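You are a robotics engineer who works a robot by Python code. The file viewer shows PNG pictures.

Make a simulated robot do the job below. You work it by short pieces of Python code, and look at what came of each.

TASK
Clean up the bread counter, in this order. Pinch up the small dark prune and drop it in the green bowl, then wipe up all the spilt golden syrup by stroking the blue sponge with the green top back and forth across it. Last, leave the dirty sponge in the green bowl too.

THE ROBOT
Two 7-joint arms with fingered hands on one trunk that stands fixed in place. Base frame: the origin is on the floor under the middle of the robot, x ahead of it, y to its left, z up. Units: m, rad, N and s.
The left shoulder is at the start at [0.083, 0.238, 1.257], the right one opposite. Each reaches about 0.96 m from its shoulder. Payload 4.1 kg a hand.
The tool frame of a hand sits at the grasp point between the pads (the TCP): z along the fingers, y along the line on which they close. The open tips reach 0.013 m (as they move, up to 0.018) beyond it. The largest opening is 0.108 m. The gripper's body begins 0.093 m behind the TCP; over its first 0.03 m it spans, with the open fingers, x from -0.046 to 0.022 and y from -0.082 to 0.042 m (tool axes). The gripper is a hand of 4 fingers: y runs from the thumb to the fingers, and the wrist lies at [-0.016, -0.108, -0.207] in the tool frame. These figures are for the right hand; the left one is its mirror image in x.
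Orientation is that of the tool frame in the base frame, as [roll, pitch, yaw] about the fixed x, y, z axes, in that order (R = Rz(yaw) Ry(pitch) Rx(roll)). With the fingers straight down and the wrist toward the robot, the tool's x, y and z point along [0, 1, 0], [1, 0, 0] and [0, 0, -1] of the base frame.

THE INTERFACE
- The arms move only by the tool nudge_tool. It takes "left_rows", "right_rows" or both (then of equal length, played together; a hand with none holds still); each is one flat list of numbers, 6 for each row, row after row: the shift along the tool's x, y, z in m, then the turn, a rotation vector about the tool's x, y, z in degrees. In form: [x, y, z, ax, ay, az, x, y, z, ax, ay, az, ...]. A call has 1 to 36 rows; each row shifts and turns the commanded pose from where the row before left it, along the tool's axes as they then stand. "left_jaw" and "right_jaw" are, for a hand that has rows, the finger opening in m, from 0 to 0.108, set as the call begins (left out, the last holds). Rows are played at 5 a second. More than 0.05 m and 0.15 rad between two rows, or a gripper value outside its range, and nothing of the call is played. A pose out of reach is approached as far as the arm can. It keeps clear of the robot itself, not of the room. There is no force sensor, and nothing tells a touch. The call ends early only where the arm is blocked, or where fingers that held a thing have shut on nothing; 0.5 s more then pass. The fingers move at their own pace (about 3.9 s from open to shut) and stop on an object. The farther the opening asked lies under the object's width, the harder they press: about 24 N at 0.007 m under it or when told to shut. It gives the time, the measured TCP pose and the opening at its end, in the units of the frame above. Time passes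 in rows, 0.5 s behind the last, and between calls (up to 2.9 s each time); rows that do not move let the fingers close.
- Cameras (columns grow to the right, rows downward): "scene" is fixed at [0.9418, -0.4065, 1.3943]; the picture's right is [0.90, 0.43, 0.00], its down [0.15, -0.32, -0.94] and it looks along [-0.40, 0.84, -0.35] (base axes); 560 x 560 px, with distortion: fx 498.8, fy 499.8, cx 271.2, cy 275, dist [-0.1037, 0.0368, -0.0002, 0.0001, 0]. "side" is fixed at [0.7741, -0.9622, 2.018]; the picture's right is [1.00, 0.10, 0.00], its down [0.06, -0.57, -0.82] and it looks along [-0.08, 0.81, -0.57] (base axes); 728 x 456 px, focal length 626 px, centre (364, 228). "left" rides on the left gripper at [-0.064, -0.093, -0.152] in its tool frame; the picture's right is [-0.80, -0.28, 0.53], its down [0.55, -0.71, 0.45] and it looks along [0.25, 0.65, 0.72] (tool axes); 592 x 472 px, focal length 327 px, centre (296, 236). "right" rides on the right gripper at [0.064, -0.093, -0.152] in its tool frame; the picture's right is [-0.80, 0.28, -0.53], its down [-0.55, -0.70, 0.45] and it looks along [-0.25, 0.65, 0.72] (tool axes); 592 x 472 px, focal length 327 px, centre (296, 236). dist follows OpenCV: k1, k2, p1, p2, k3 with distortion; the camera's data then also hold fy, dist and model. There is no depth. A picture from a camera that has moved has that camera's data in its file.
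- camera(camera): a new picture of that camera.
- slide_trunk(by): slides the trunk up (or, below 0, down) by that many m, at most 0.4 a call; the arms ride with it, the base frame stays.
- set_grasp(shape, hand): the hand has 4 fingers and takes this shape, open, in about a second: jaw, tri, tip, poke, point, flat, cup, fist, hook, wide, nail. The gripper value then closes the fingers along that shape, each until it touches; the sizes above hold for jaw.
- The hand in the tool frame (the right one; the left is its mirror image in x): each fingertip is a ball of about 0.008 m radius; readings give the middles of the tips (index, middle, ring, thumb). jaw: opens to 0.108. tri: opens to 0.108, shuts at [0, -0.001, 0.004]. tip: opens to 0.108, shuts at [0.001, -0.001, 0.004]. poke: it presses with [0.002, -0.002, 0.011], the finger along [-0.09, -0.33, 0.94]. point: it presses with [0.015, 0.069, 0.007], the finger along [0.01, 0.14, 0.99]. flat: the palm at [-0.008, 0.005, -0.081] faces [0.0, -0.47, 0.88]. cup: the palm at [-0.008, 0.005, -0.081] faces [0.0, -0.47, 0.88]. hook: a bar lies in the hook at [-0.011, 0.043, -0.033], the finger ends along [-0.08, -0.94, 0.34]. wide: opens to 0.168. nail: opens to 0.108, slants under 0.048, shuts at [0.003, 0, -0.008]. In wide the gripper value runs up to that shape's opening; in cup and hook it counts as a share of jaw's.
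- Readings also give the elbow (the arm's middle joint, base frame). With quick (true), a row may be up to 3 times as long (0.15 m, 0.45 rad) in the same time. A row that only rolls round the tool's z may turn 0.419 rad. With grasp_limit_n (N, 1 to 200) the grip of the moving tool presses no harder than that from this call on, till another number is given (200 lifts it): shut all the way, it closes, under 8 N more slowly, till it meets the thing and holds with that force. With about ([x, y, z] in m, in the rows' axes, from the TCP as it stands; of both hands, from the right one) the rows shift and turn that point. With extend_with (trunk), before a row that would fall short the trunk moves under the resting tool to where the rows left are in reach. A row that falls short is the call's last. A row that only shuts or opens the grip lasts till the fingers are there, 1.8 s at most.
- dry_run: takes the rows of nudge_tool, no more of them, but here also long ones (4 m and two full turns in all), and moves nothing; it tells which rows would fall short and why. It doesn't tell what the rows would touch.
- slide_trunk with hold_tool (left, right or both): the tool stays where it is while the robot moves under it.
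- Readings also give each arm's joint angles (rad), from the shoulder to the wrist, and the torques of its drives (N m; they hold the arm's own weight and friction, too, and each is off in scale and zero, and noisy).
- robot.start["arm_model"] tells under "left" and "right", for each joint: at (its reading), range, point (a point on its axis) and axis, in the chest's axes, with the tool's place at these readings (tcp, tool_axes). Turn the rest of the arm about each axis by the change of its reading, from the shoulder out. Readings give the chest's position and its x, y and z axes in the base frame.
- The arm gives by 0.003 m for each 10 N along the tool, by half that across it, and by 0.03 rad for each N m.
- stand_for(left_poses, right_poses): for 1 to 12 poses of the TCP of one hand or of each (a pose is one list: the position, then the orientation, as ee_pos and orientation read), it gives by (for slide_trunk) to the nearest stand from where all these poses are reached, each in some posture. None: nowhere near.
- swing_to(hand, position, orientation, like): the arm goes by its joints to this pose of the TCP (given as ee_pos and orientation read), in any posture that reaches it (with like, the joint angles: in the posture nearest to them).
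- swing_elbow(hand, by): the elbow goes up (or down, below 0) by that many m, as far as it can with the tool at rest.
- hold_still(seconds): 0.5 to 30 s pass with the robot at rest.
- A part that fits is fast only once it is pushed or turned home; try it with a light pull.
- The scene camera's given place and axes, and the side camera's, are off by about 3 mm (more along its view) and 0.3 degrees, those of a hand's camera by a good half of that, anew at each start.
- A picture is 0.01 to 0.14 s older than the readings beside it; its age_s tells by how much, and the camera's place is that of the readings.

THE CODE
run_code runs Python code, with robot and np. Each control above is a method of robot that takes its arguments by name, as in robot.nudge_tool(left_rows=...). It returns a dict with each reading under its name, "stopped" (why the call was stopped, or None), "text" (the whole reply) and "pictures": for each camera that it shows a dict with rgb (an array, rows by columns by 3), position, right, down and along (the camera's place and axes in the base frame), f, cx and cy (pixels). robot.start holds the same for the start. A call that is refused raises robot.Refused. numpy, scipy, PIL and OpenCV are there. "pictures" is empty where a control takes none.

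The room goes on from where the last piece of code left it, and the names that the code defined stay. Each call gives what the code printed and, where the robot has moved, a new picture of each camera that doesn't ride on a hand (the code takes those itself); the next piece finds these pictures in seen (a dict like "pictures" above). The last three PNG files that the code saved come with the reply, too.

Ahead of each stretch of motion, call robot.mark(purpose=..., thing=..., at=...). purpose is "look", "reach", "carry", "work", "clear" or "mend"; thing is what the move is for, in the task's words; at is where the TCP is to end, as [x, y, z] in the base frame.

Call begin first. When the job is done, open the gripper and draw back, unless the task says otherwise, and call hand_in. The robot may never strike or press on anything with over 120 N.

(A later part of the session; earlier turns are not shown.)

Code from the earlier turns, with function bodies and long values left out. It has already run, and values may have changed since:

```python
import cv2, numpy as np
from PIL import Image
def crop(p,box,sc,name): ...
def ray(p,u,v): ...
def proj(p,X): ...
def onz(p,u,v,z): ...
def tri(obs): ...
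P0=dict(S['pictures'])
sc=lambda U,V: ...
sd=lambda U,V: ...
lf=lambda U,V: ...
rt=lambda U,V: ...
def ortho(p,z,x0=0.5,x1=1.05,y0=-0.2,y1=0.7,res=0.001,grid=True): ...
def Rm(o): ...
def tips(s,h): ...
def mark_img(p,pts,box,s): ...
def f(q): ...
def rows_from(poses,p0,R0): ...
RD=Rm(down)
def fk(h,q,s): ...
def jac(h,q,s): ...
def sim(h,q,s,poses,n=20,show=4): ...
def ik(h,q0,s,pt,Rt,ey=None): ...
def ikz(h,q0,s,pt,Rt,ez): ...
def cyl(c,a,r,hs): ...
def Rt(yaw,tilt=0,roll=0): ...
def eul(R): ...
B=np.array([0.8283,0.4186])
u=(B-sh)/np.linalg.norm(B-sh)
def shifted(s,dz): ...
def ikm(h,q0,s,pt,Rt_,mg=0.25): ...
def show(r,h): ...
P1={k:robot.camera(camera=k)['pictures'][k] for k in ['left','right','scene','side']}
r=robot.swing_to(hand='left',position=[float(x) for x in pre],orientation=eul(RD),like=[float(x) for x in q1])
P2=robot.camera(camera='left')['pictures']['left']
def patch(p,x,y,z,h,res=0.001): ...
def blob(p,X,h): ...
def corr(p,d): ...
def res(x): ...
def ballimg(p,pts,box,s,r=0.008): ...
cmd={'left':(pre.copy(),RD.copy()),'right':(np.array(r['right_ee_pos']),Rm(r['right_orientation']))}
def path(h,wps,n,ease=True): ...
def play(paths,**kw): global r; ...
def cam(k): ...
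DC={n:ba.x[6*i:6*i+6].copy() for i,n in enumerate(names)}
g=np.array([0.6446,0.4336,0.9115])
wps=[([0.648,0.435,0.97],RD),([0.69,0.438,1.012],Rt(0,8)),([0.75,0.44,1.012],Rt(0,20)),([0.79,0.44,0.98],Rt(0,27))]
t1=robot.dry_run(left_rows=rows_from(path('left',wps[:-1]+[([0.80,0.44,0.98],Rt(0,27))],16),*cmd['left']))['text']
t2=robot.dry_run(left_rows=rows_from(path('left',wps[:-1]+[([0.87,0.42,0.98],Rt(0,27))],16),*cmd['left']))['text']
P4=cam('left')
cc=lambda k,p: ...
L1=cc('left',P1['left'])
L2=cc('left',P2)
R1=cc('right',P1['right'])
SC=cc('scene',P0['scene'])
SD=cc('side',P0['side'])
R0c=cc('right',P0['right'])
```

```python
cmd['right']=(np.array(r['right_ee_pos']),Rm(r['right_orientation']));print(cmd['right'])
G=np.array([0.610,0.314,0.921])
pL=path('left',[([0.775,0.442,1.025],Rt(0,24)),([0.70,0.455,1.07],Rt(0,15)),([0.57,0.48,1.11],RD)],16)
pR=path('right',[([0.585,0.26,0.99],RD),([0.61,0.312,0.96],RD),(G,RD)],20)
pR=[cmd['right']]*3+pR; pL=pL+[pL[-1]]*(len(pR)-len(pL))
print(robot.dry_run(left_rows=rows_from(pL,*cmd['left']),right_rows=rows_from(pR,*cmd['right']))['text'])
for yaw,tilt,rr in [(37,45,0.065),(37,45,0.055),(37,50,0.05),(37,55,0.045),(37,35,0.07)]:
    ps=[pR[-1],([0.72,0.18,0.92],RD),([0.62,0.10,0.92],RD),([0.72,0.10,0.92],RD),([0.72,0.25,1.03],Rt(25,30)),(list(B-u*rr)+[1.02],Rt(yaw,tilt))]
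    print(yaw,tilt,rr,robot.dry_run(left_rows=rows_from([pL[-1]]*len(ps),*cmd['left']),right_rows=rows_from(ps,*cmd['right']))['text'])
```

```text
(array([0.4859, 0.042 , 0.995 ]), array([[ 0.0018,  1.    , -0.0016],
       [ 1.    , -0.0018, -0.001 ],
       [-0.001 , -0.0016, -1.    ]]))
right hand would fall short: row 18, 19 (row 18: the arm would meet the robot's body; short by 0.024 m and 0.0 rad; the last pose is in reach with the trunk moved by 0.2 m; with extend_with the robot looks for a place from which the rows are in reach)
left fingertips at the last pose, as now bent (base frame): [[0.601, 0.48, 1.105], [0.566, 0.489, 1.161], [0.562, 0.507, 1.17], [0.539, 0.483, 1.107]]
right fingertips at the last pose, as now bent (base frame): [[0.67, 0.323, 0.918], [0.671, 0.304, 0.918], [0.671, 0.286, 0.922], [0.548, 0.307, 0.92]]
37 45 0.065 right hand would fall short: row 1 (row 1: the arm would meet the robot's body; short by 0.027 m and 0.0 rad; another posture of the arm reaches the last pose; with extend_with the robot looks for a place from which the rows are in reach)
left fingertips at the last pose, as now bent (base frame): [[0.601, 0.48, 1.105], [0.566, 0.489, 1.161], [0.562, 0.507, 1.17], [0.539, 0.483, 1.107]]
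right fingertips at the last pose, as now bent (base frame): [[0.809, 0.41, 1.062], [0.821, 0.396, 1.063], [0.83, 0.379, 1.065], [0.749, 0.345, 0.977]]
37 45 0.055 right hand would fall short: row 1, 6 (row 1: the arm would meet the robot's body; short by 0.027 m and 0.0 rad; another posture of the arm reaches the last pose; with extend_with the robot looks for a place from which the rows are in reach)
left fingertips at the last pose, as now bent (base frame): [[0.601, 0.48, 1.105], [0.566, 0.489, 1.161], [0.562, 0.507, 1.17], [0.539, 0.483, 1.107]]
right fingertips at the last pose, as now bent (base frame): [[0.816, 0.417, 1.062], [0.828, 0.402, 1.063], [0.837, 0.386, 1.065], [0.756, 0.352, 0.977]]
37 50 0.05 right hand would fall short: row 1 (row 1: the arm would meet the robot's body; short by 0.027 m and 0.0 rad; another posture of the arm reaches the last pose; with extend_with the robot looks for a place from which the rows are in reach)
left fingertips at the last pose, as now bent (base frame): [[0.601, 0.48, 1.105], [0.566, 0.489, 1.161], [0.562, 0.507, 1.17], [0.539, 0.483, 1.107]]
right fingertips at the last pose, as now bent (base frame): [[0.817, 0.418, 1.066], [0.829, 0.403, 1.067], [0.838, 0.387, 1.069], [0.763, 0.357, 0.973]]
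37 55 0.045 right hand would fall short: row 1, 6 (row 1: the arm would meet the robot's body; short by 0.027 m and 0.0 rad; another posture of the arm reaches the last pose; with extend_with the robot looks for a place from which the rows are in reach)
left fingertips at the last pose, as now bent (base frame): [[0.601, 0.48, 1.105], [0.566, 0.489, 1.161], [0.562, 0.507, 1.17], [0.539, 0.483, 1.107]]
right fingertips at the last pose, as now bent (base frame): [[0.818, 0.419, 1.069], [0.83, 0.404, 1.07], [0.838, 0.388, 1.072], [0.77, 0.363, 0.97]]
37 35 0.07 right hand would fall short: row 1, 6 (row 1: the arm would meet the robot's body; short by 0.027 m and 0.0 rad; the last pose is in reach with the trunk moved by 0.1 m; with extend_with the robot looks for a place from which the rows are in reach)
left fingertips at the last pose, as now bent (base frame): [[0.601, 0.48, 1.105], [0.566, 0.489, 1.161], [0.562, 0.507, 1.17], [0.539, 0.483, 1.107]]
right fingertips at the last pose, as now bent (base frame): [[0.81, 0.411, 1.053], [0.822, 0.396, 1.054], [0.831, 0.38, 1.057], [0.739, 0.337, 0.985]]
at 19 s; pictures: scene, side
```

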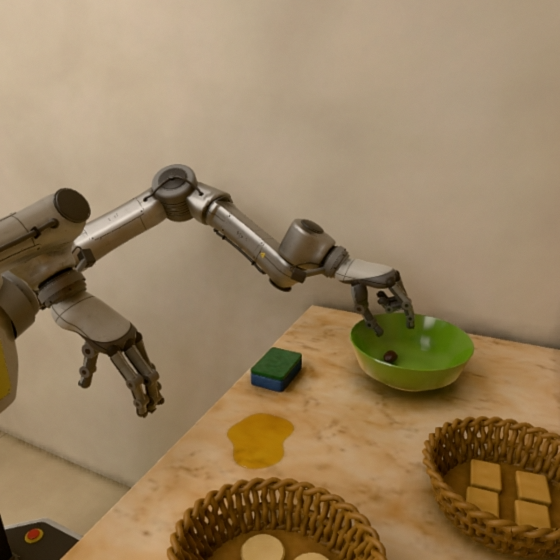

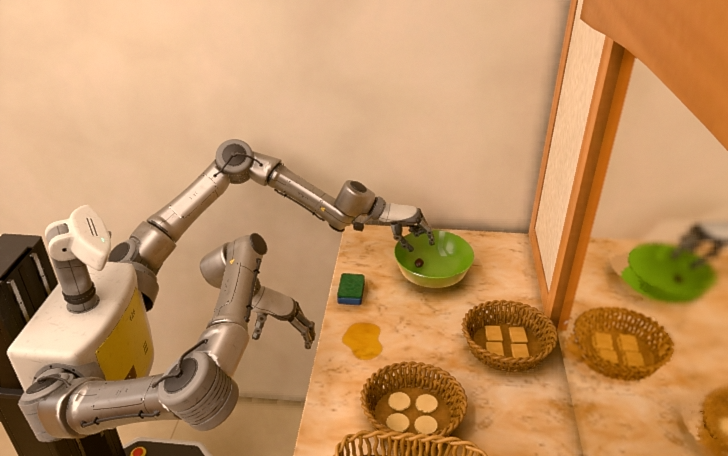

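```python
def dr(L,R_):
    a={}
    n=max(len(L or []),len(R_))
    if L: a['left_rows']=rows_from(L+[L[-1]]*(n-len(L)),*cmd['left'])
    a['right_rows']=rows_from(R_+[R_[-1]]*(n-len(R_)),*cmd['right'])
    return ' | '.join(l for l in robot.dry_run(**a)['text'].split('\n') if 'fingertips' not in l)
print([np.round(p[0],3) for p in pR[15:]])
print('no left',dr(None,pR))
for park in [[0.57,0.48,1.25],[0.57,0.52,1.15],[0.47,0.485,1.1],[0.64,0.5,1.15]]:
    L=path('left',[([0.775,0.442,1.025],Rt(0,24)),([0.70,0.455,1.07],Rt(0,15)),(park,RD)],16)
    print(park,dr(L,pR))
for gy in [0.305,0.295,0.285]:
    R_=[cmd['right']]*3+path('right',[([0.585,gy-0.05,0.99],RD),([0.61,gy,0.96],RD),([0.61,gy,0.921],RD)],20)
    print(gy,dr(pL,R_))
```

```text
[array([0.586, 0.263, 0.99 ]), array([0.597, 0.285, 0.983]), array([0.606, 0.303, 0.973]), array([0.61 , 0.312, 0.962]), array([0.61 , 0.313, 0.95 ]), array([0.61 , 0.314, 0.938]), array([0.61 , 0.314, 0.928]), array([0.61 , 0.314, 0.921])]
no left right hand would fall short: row 18, 19 (row 18: the arm would meet the robot's body; short by 0.024 m and 0.0 rad; the last pose is in reach with the trunk moved by 0.2 m; with extend_with the robot looks for a place from which the rows are in reach)
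[0.57, 0.48, 1.25] right hand would fall short: row 18, 19 (row 18: the arm would meet the robot's body; short by 0.024 m and 0.0 rad; the last pose is in reach with the trunk moved by 0.2 m; with extend_with the robot looks for a place from which the rows are in reach)
[0.57, 0.52, 1.15] right hand would fall short: row 18, 19 (row 18: the arm would meet the robot's body; short by 0.024 m and 0.0 rad; the last pose is in reach with the trunk moved by 0.2 m; with extend_with the robot looks for a place from which the rows are in reach)
[0.47, 0.485, 1.1] right hand would fall short: row 18, 19 (row 18: the arm would meet the robot's body; short by 0.024 m and 0.0 rad; the last pose is in reach with the trunk moved by 0.2 m; with extend_with the robot looks for a place from which the rows are in reach)
[0.64, 0.5, 1.15] right hand would fall short: row 18, 19 (row 18: the arm would meet the robot's body; short by 0.024 m and 0.0 rad; the last pose is in reach with the trunk moved by 0.2 m; with extend_with the robot looks for a place from which the rows are in reach)
0.305 right hand would fall short: row 18, 19 (row 18: the arm would meet the robot's body; short by 0.016 m and 0.0 rad; the last pose is in reach with the trunk moved by 0.05 m; with extend_with the robot looks for a place from which the rows are in reach)
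0.295 right hand would fall short: row 18, 19 (row 18: the arm would meet the robot's body; short by 0.006 m and 0.0 rad; another posture of the arm reaches the last pose; with extend_with the robot looks for a place from which the rows are in reach)
0.285 every row is in reach
at 19 s; pictures: scene, side
```

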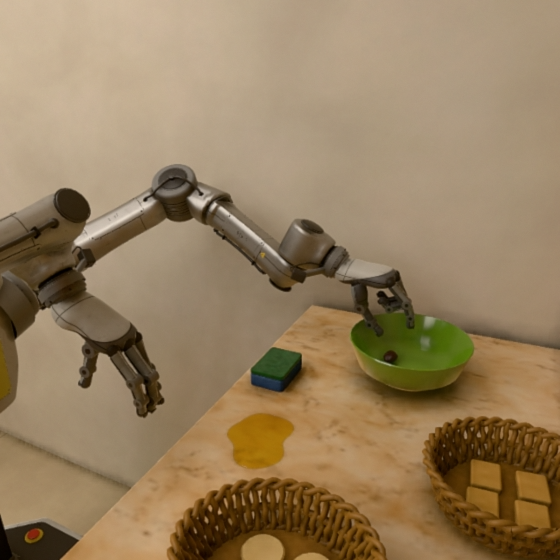

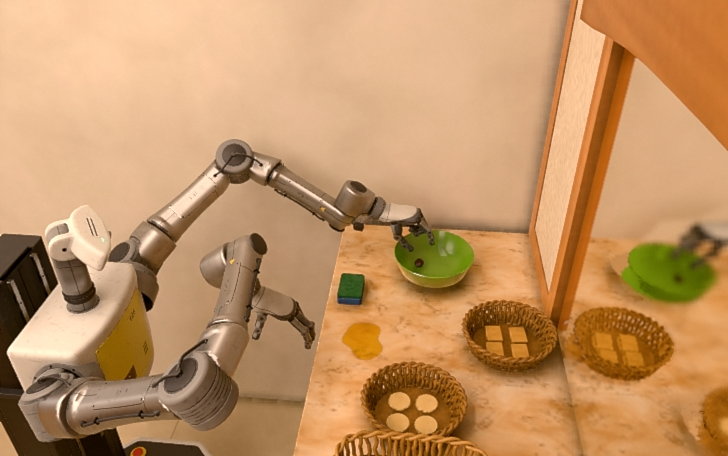

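```python
for roll in [8,10,12]:
  for gy in [0.313,0.323]:
    RS=Rt(0,0,roll)
    R_=[cmd['right']]*3+path('right',[([0.585,gy-0.06,0.985],RS),([0.61,gy-0.004,0.955],RS),([0.61,gy,0.921],RS)],20)
    print(roll,gy,dr(pL,R_))
```

```text
8 0.313 every row is in reach
8 0.323 every row is in reach
10 0.313 every row is in reach
10 0.323 every row is in reach
12 0.313 every row is in reach
12 0.323 every row is in reach
at 19 s; pictures: scene, side
```

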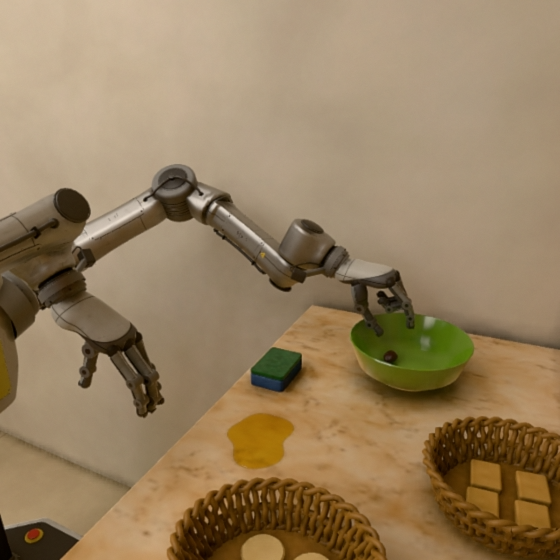

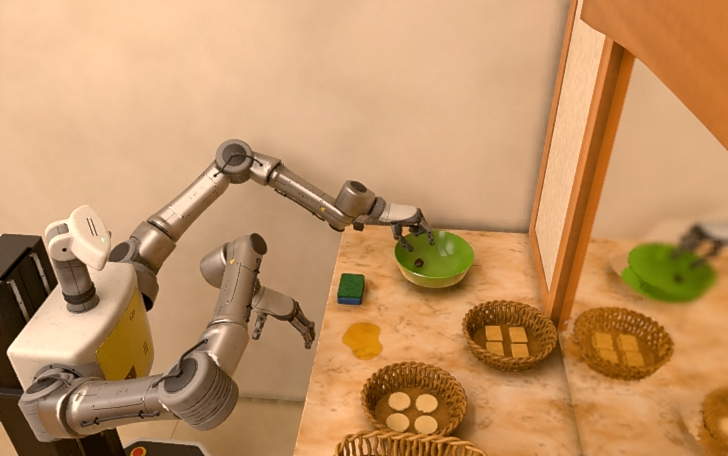

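```python
RS=Rt(0,0,9);G=np.array([0.610,0.313,0.9205])
pR=[cmd['right']]*2+path('right',[([0.585,0.255,0.985],RS),([0.61,0.310,0.955],RS),(G,RS)],20)
pL=path('left',[([0.775,0.442,1.025],Rt(0,24)),([0.70,0.455,1.07],Rt(0,15)),([0.58,0.475,1.11],RD)],16);pL=pL+[pL[-1]]*(len(pR)-len(pL))
robot.mark(purpose='reach',thing='blue sponge with the green top',at=[float(x) for x in G])
play({'left':pL,'right':pR},right_jaw=0.088)
sfree=r
crop(cam('right'),(0,0,592,472),2,'a.png')
Image.fromarray(np.hstack([ballimg(cam('scene'),tips(r,'right'),(230,310,320,400),7),ballimg(cam('side'),tips(r,'right'),(305,230,395,320),7)])).save('b.png')
```

```text
t 23.5 stop None pos [0.5797, 0.4734, 1.1101] ori [3.138, 0.004, 1.568] w 0.0433
  q [-0.37, 2.211, 0.721, 1.702, 1.948, -1.129, 0.459] tau [11.29, 14.14, 7.09, -4.17, -1.18, 0.78, 0.14] elbow [0.1368, 0.5413, 1.2311] chest [0.0033, 0.0039, 1.003]
  tips [[0.0001, 0.0313, 0.0053], [0.0082, -0.0035, -0.0507], [0.0269, -0.0086, -0.0596], [0.0028, -0.0308, 0.0031]]
  err [-0.0003 -0.0016  0.0001]
t 23.5 stop None pos [0.6088, 0.3122, 0.9197] ori [-3.14, -0.155, 1.568] w 0.0889
  q [1.936, 0.024, -1.257, 0.897, -1.913, 1.347, -1.766] tau [23.29, 11.1, 10.08, -2.49, 0.17, -0.3, -0.02] elbow [0.4263, -0.0641, 1.1246] chest [0.0033, 0.0039, 1.003]
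  tips [[0.0097, 0.0521, 0.0039], [-0.0103, 0.0517, 0.0047], [-0.0276, 0.053, 0.0001], [-0.0054, -0.0519, 0.0023]]
  err [-0.0012 -0.0008 -0.0008]
at 23 s; pictures: scene, side, a.png, b.png
```

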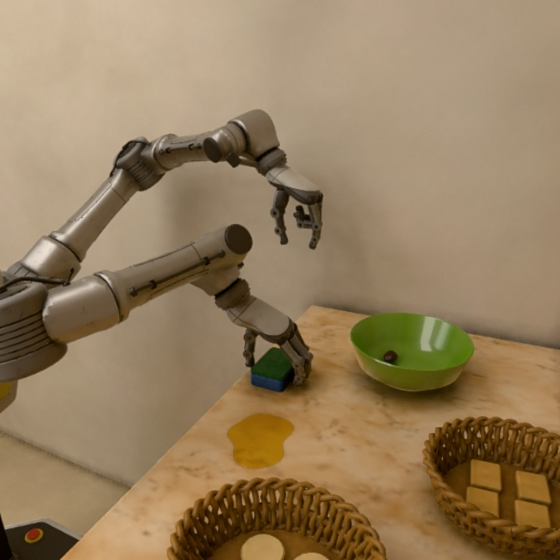

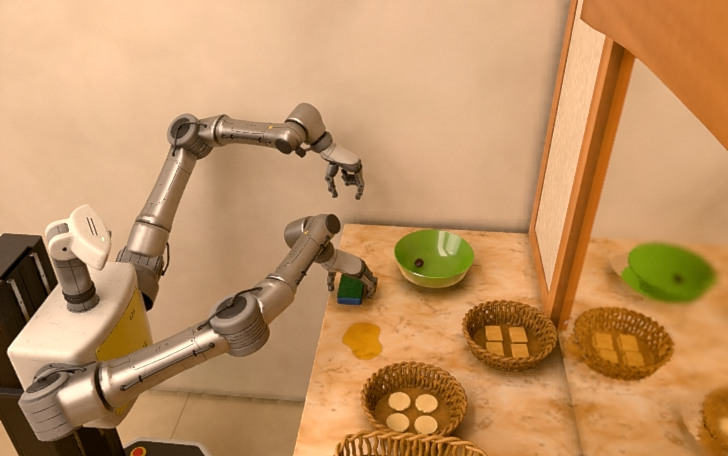

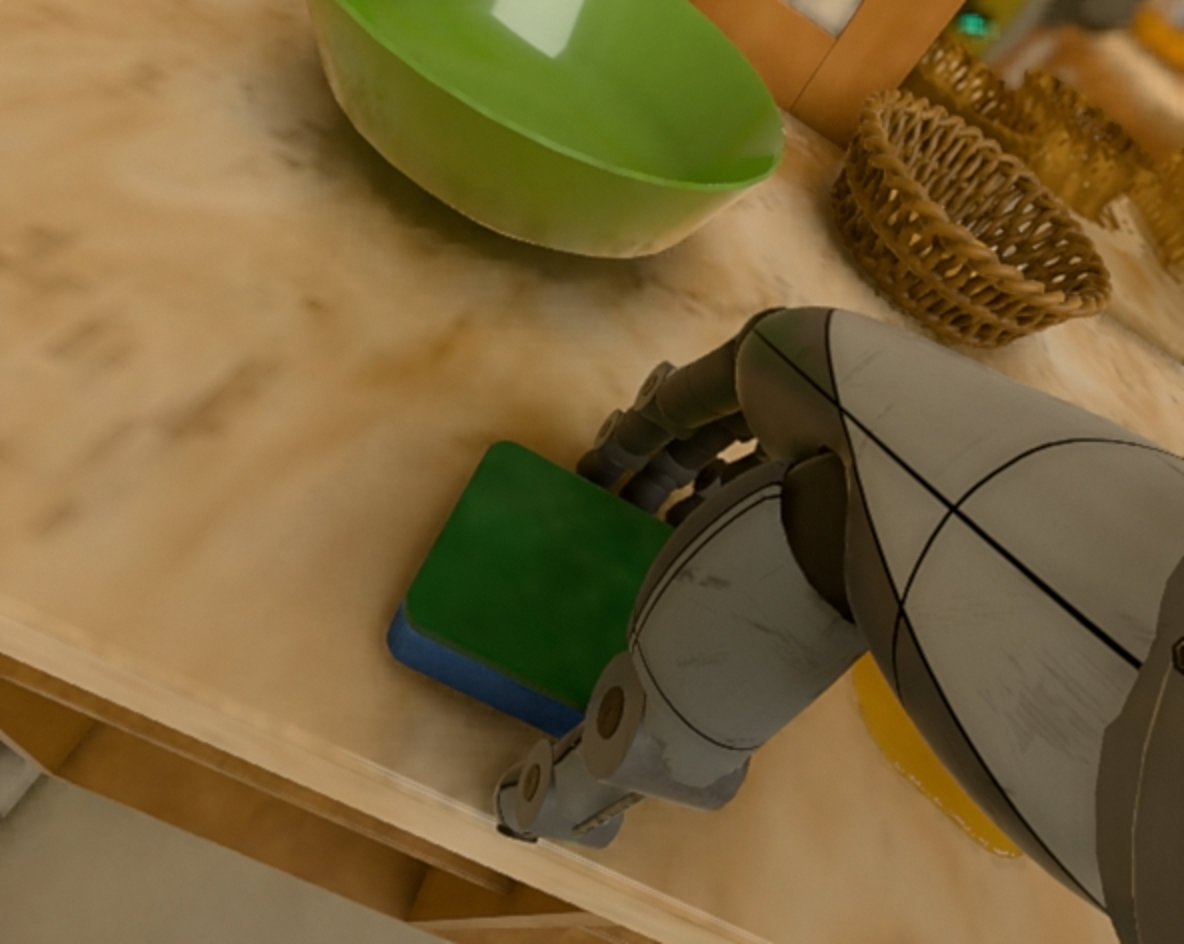

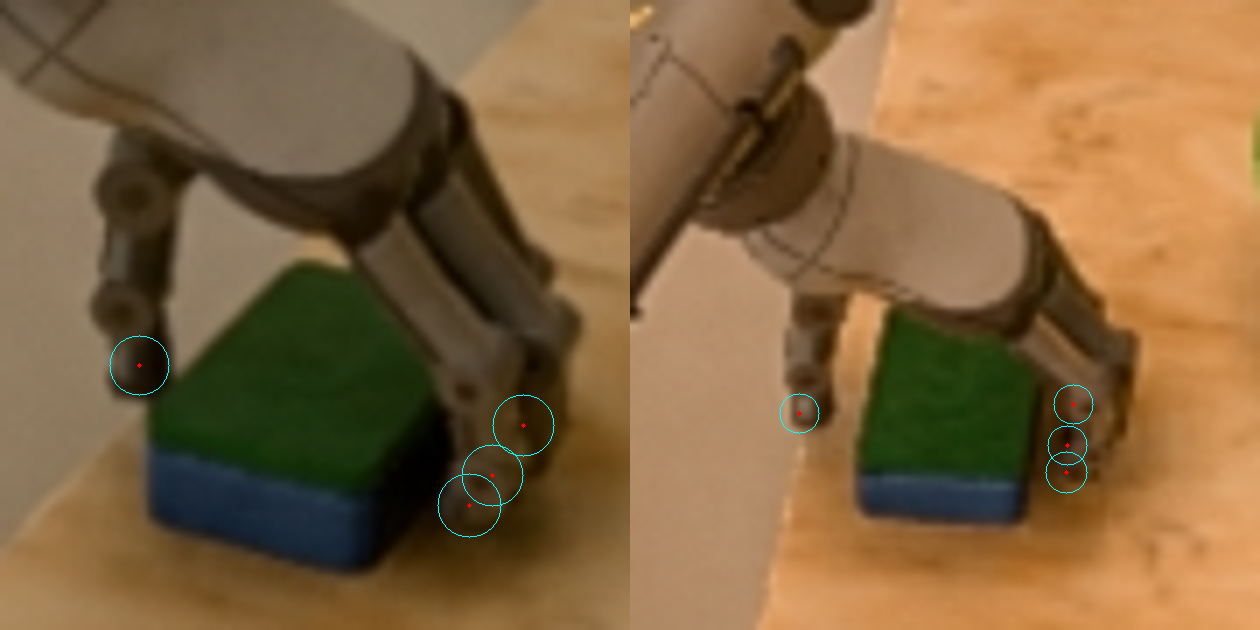

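```python
Pg0=cam('right')
play({'right':[cmd['right']]},right_jaw=0.045,grasp_limit_n=22)
sg=r;Pg=cam('right')
crop(Pg,(0,0,592,472),2,'a.png')
Image.fromarray(np.hstack([ballimg(cam('scene'),tips(r,'right'),(230,310,320,400),7),ballimg(cam('side'),tips(r,'right'),(305,230,395,320),7)])).save('b.png')
crop(cam('left'),(0,0,592,472),2,'c.png')
```

```text
t 26.1 stop None pos [0.6074, 0.3115, 0.9215] ori [-3.14, -0.155, 1.568] w 0.0355
  q [1.937, 0.028, -1.257, 0.904, -1.911, 1.349, -1.763] tau [23.07, 11.21, 10.2, -2.64, 0.19, -0.35, 0.01] elbow [0.4253, -0.0629, 1.1256] chest [0.0033, 0.0039, 1.003]
  tips [[0.0092, 0.0251, 0.0057], [-0.0094, 0.0236, 0.0037], [-0.0282, 0.0214, 0.0012], [-0.0031, -0.0322, 0.0039]]
  err [-0.0026 -0.0015  0.001 ]
at 26 s; pictures: scene, side, a.png, b.png, c.png
```

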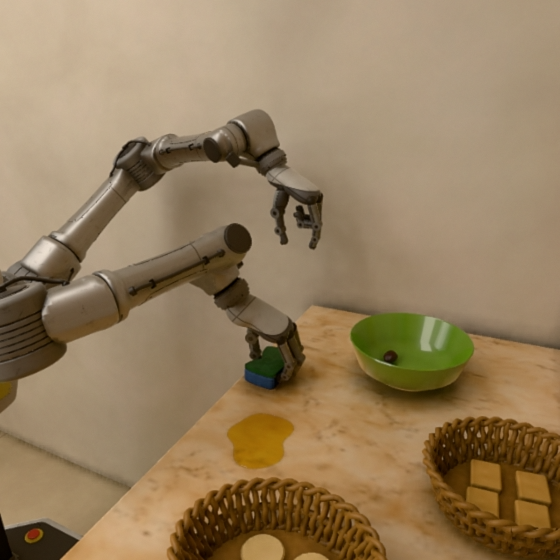

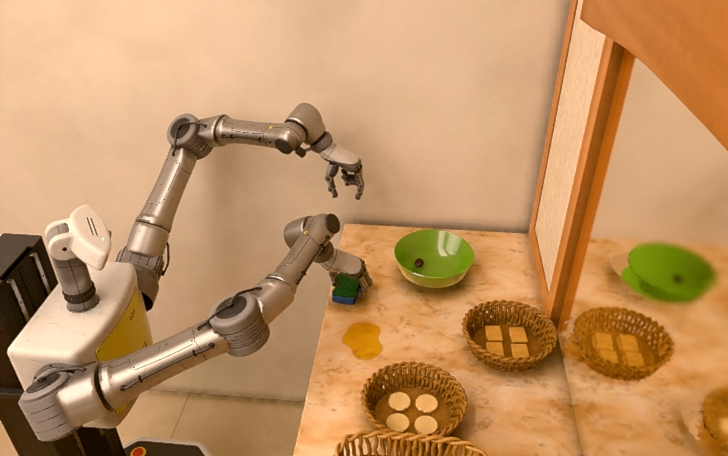

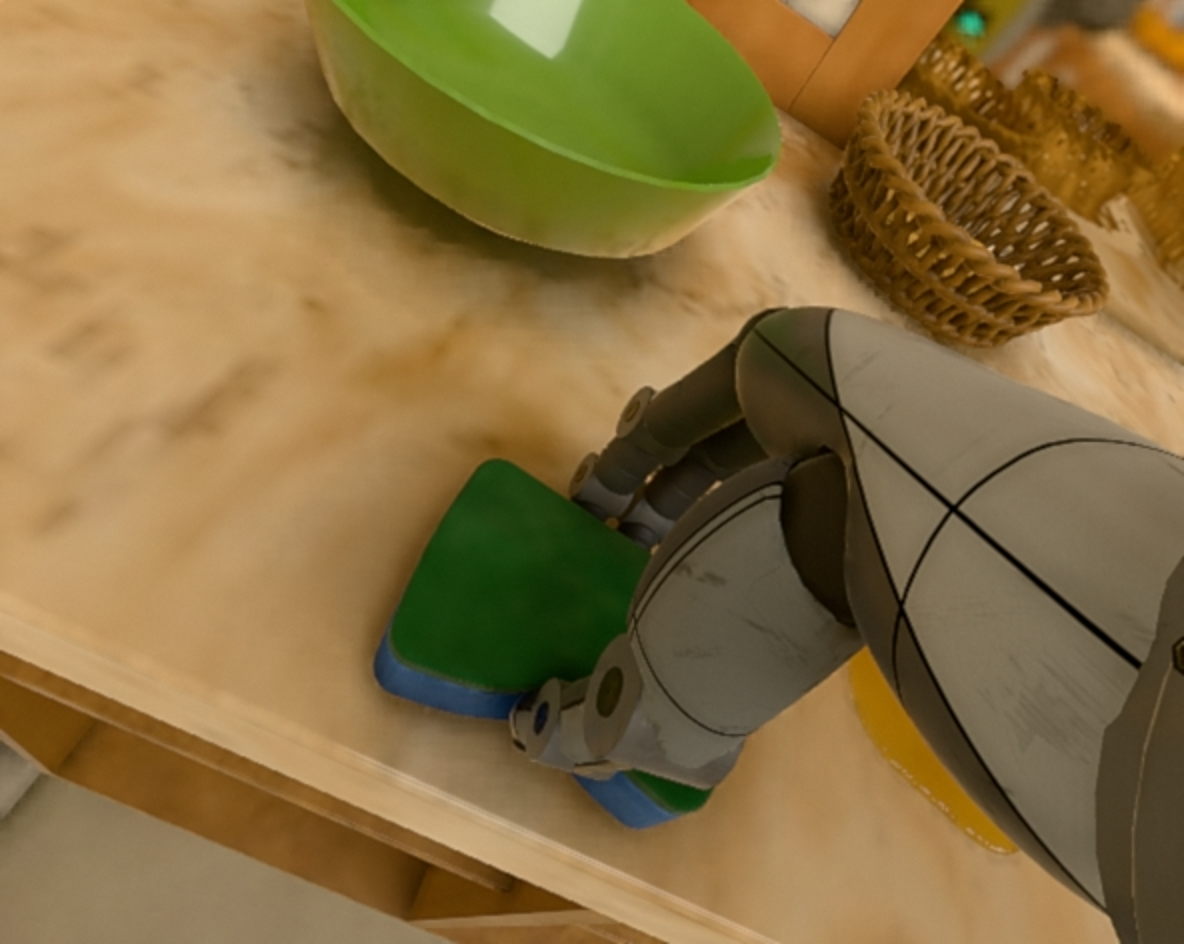

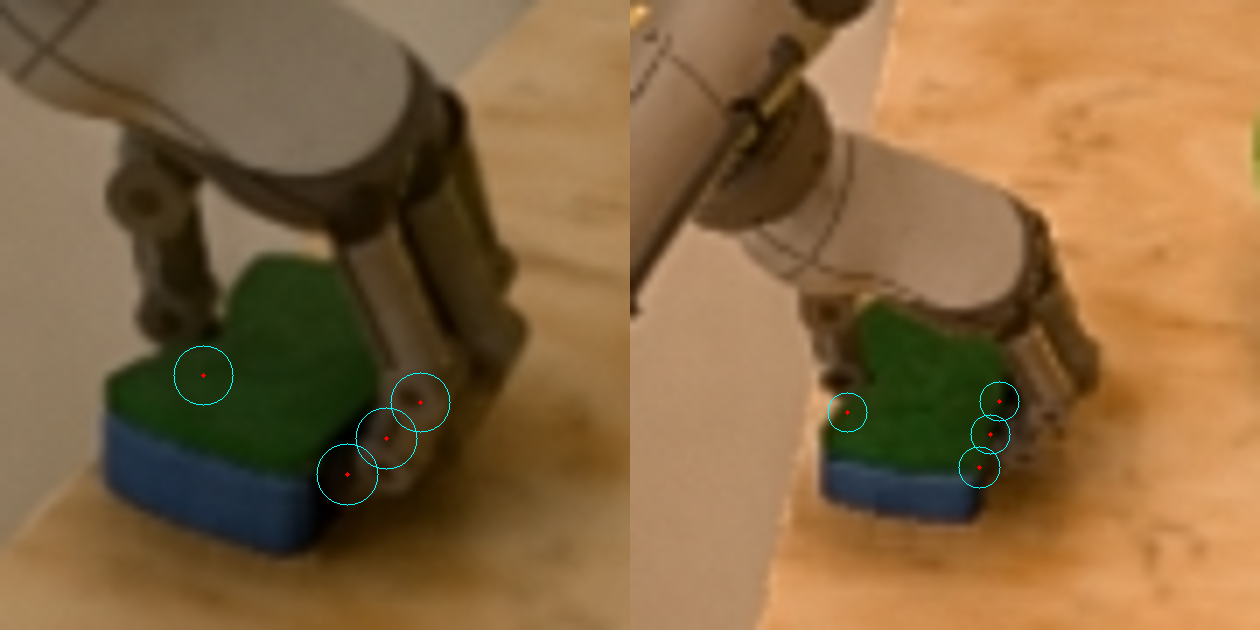

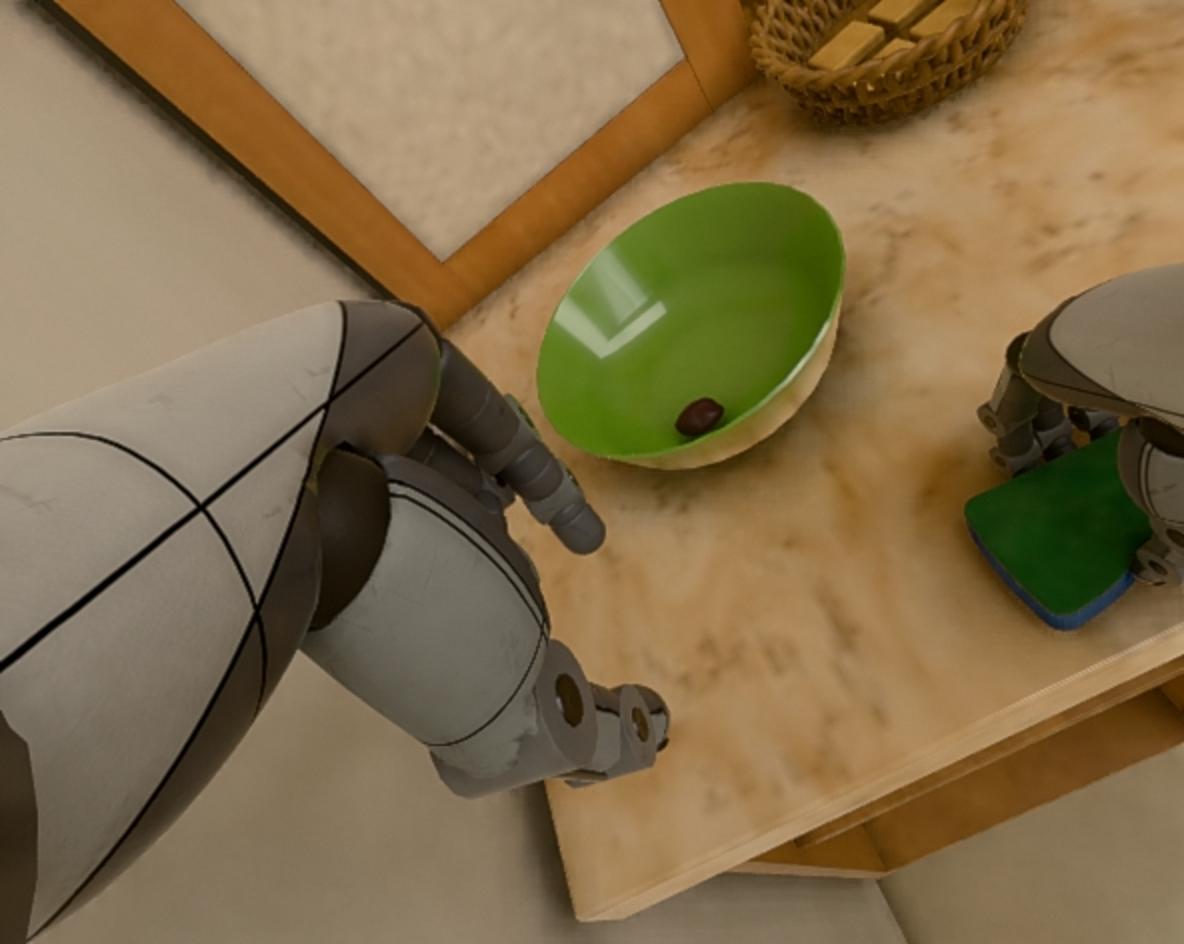

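```python
ZW=0.918
robot.mark(purpose='carry',thing='blue sponge with the green top',at=[0.61,0.178,ZW])
play({'right':path('right',[([0.61,0.295,0.942],RS),([0.61,0.20,0.942],RS),([0.61,0.178,ZW],RS)],10)})
def strokes(pts,n=7,z=None):
    p0=cmd['right'][0].copy();out=[]
    for x,y in pts:
        p1=np.array([x,y,z or ZW])
        for k in range(1,n+1): out.append((p0+(p1-p0)*(1-np.cos(np.pi*k/n))/2,RS))
        p0=p1
    return out
def look():
    a=cam('scene');b=cam('side');c=cam('right')
    Image.fromarray(np.hstack([np.array(Image.fromarray(a['rgb']).crop((170,360,350,510)).resize((720,600),Image.BICUBIC)),np.array(Image.fromarray(b['rgb']).crop((305,280,425,380)).resize((720,600),Image.BICUBIC))])).save('a.png')
    crop(c,(0,0,592,472),2,'b.png');return a,b,c
assert r['stopped'] is None and r['right_width']>0.025
robot.mark(purpose='work',thing='spilt golden syrup',at=[0.61,0.172,ZW])
play({'right':strokes([(0.735,0.175),(0.61,0.172)])})
_=look()
```

```text
t 28.8 stop None pos [0.6085, 0.1775, 0.9194] ori [-3.14, -0.155, 1.568] w 0.0374
  q [1.827, 0.389, -1.267, 1.393, -1.927, 1.391, -1.656] tau [23.08, 7.79, 11.85, -2.7, 0.13, -0.25, 0.01] elbow [0.4604, -0.2046, 1.1334] chest [0.0036, 0.0025, 1.002]
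  tips [[0.0081, 0.0258, 0.0049], [-0.0101, 0.0249, 0.0053], [-0.0282, 0.0214, 0.0012], [-0.0026, -0.0338, 0.0041]]
  err [-0.0015 -0.0005  0.0014]
t 32.0 stop None pos [0.6068, 0.1714, 0.9206] ori [3.137, -0.156, 1.569] w 0.0374
  q [1.822, 0.405, -1.262, 1.417, -1.934, 1.395, -1.649] tau [24.03, 7.57, 12.33, -2.67, 0.12, -0.22, 0.02] elbow [0.4606, -0.2099, 1.1346] chest [0.0036, 0.0025, 1.0018]
  tips [[0.0081, 0.0258, 0.0049], [-0.0101, 0.0249, 0.0053], [-0.0282, 0.0214, 0.0012], [-0.0026, -0.0338, 0.0041]]
  err [-0.0032 -0.0006  0.0026]
at 32 s; pictures: scene, side, a.png, b.png
```

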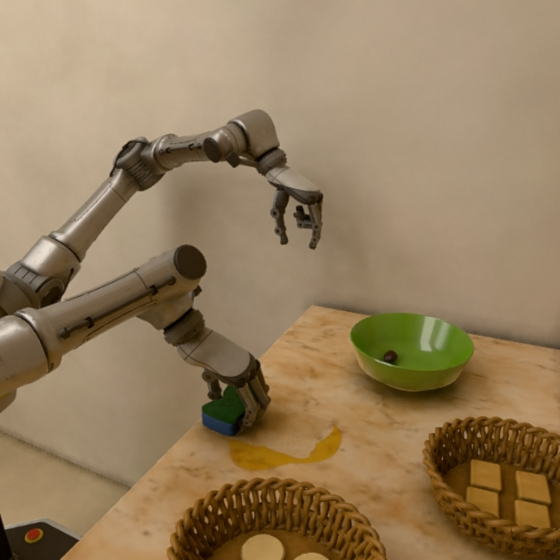

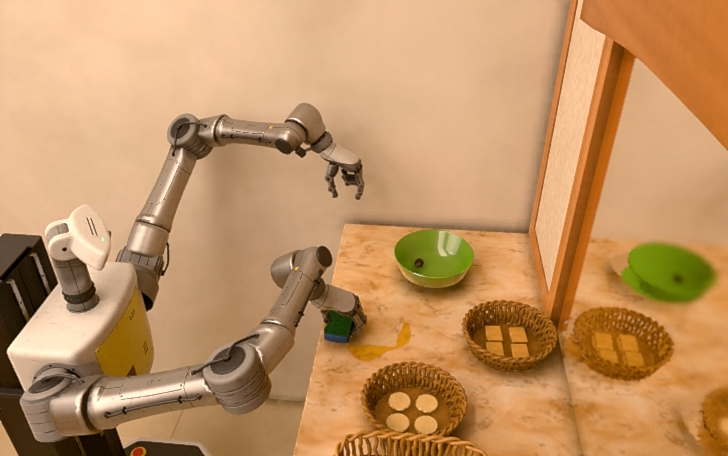

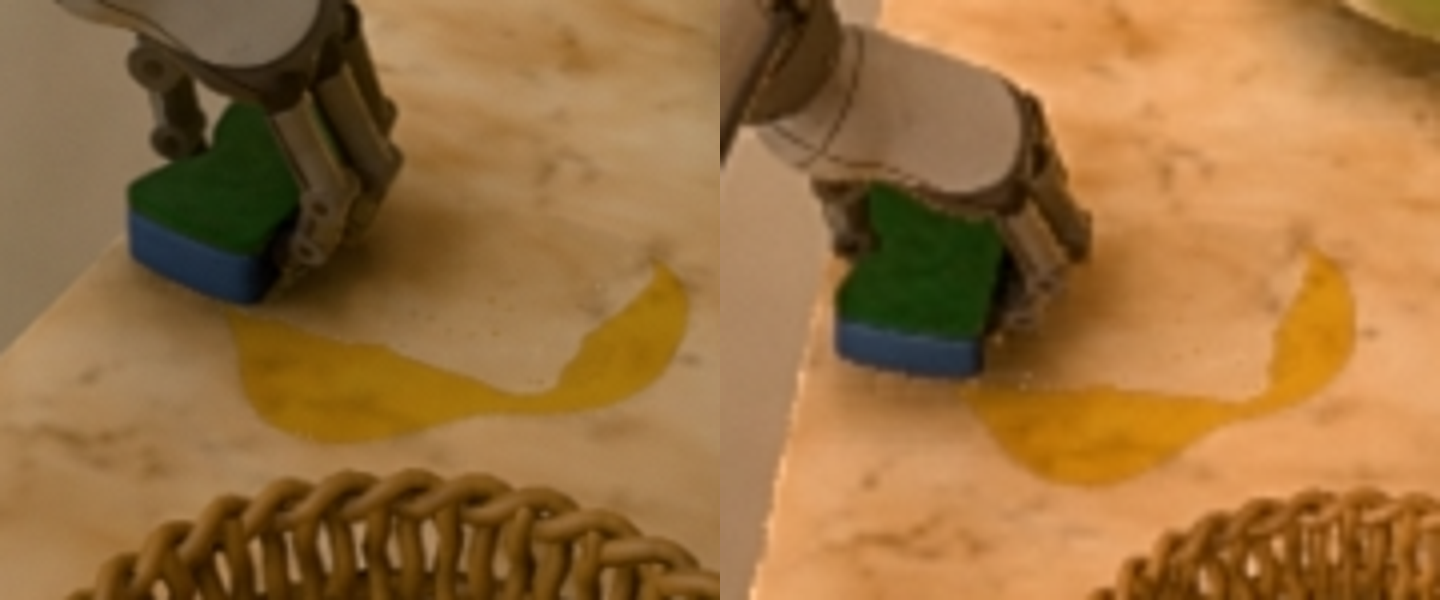

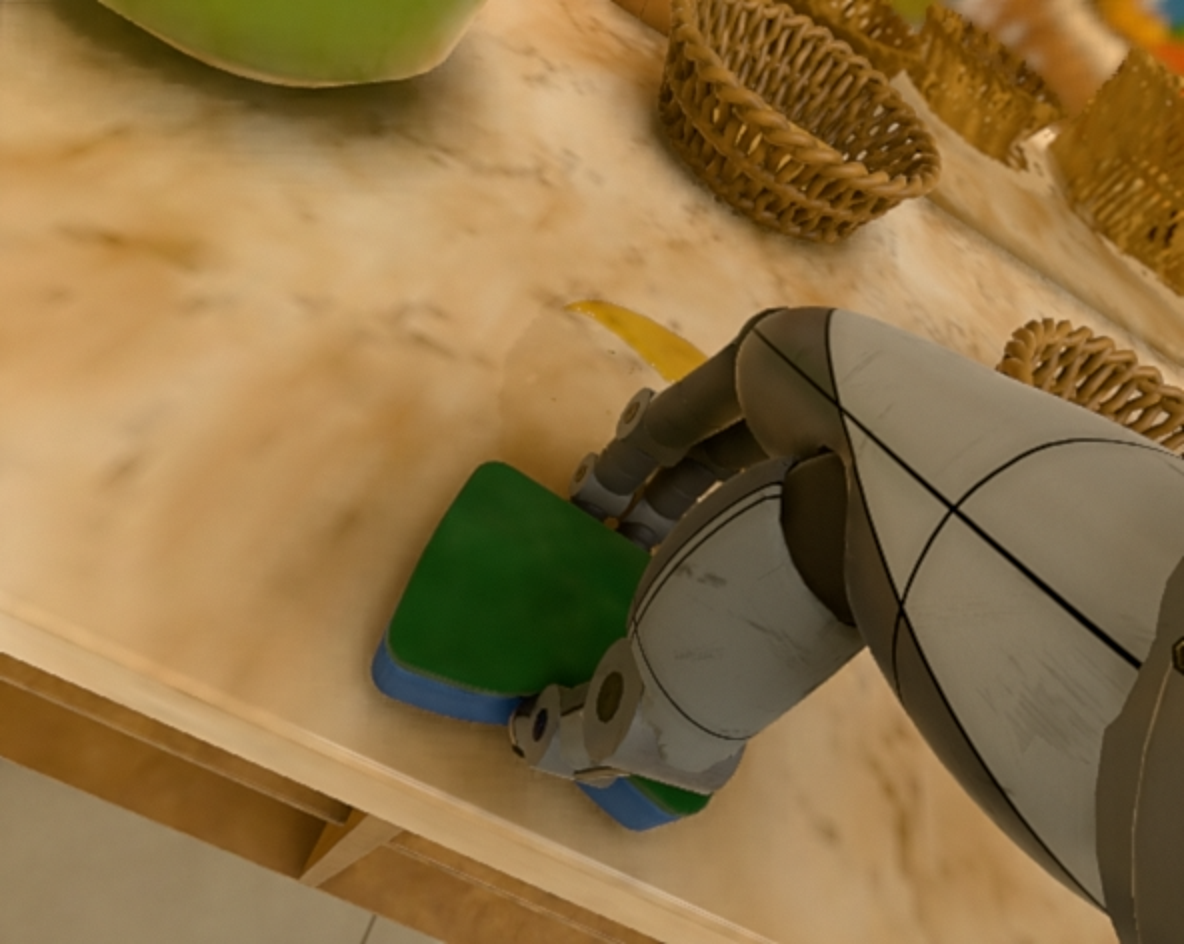

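```python
def avg(k,n=3):
    ps=[cam(k) for _ in range(n)];p=cc(k,ps[0]);p['rgb']=np.mean([q['rgb'] for q in ps],0).astype(np.uint8);return p
box=(0.53,0.88,-0.02,0.33,0.0005)
def maps():
    top=[];bot=[]
    for k,p0 in (('scene',SC),('side',SD)):
        p=avg(k);top.append(ortho(p,0.899,*box)[:700,:700])
        a=cv2.GaussianBlur(ortho(p,0.899,*box,grid=False)[:700,:700].astype(np.float32),(0,0),3);b=cv2.GaussianBlur(ortho(p0,0.899,*box,grid=False)[:700,:700].astype(np.float32),(0,0),3)
        d=np.log((a+3)/(b+3));d-=np.median(d.reshape(-1,3),0);im=np.clip(128+d*500,0,255).astype(np.uint8)
        im[(top[-1]==255).all(2)]=255;bot.append(im)
    Image.fromarray(np.vstack([np.hstack(top),np.hstack(bot)])).save('c.png')
maps()
```

```text
at 33 s; pictures: c.png
```

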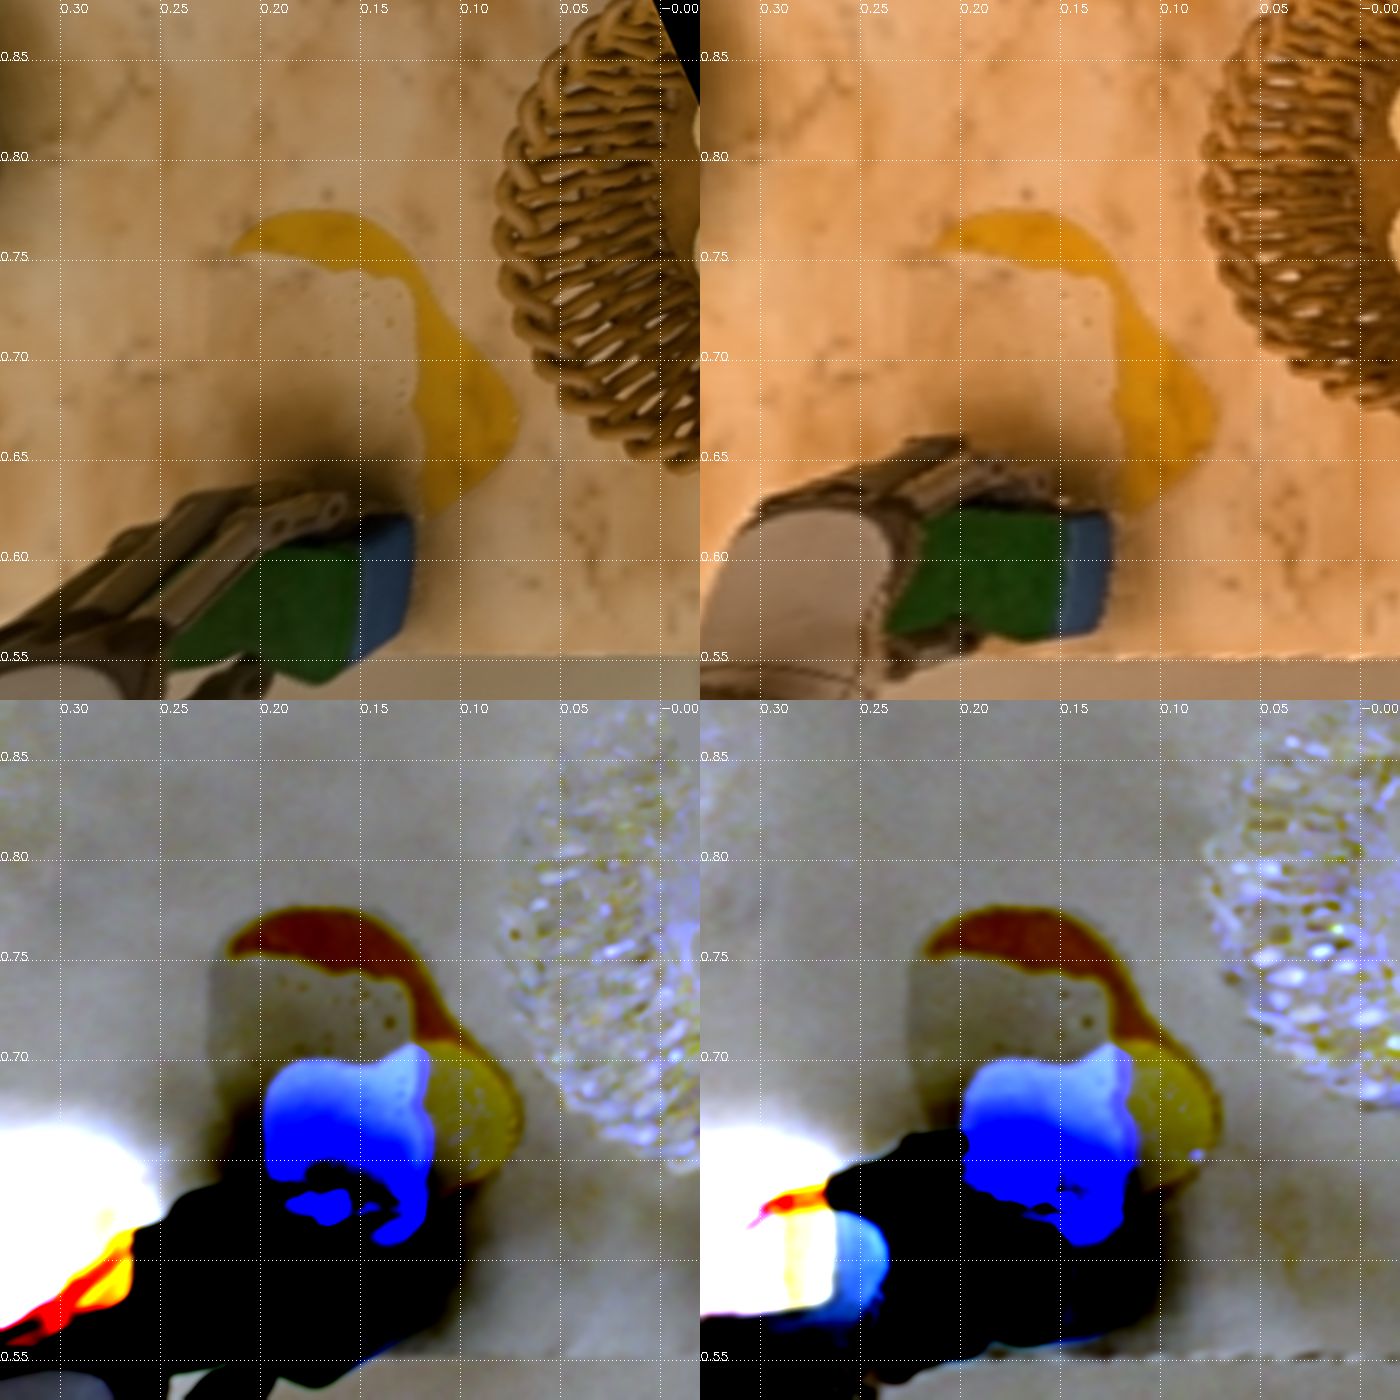

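```python
def seg(pts,z=None):
    p0=cmd['right'][0].copy();out=[]
    for x,y,n,*zz in pts:
        p1=np.array([x,y,zz[0] if zz else ZW])
        for k in range(1,n+1): out.append((p0+(p1-p0)*(0.5*k/n+0.5*(1-np.cos(np.pi*k/n))/2),RS))
        p0=p1
    return out
ZW=0.9175
robot.mark(purpose='work',thing='spilt golden syrup',at=[0.615,0.11,ZW])
play({'right':seg([(0.605,0.105,5),(0.78,0.11,20),(0.615,0.11,11)])})
_=look();maps()
```

```text
t 40.5 stop None pos [0.6142, 0.1094, 0.9182] ori [3.137, -0.156, 1.571] w 0.0374
  q [1.778, 0.555, -1.267, 1.552, -1.925, 1.375, -1.667] tau [23.88, 6.11, 12.14, -2.36, 0.29, -0.21, 0.01] elbow [0.4589, -0.2695, 1.1304] chest [0.0035, 0.0021, 1.0015]
  tips [[0.0081, 0.0258, 0.0049], [-0.0101, 0.0249, 0.0053], [-0.0282, 0.0244, 0.001], [-0.0026, -0.034, 0.0031]]
  err [-0.0008 -0.0006  0.0007]
at 40 s; pictures: scene, side, a.png, b.png, c.png
```

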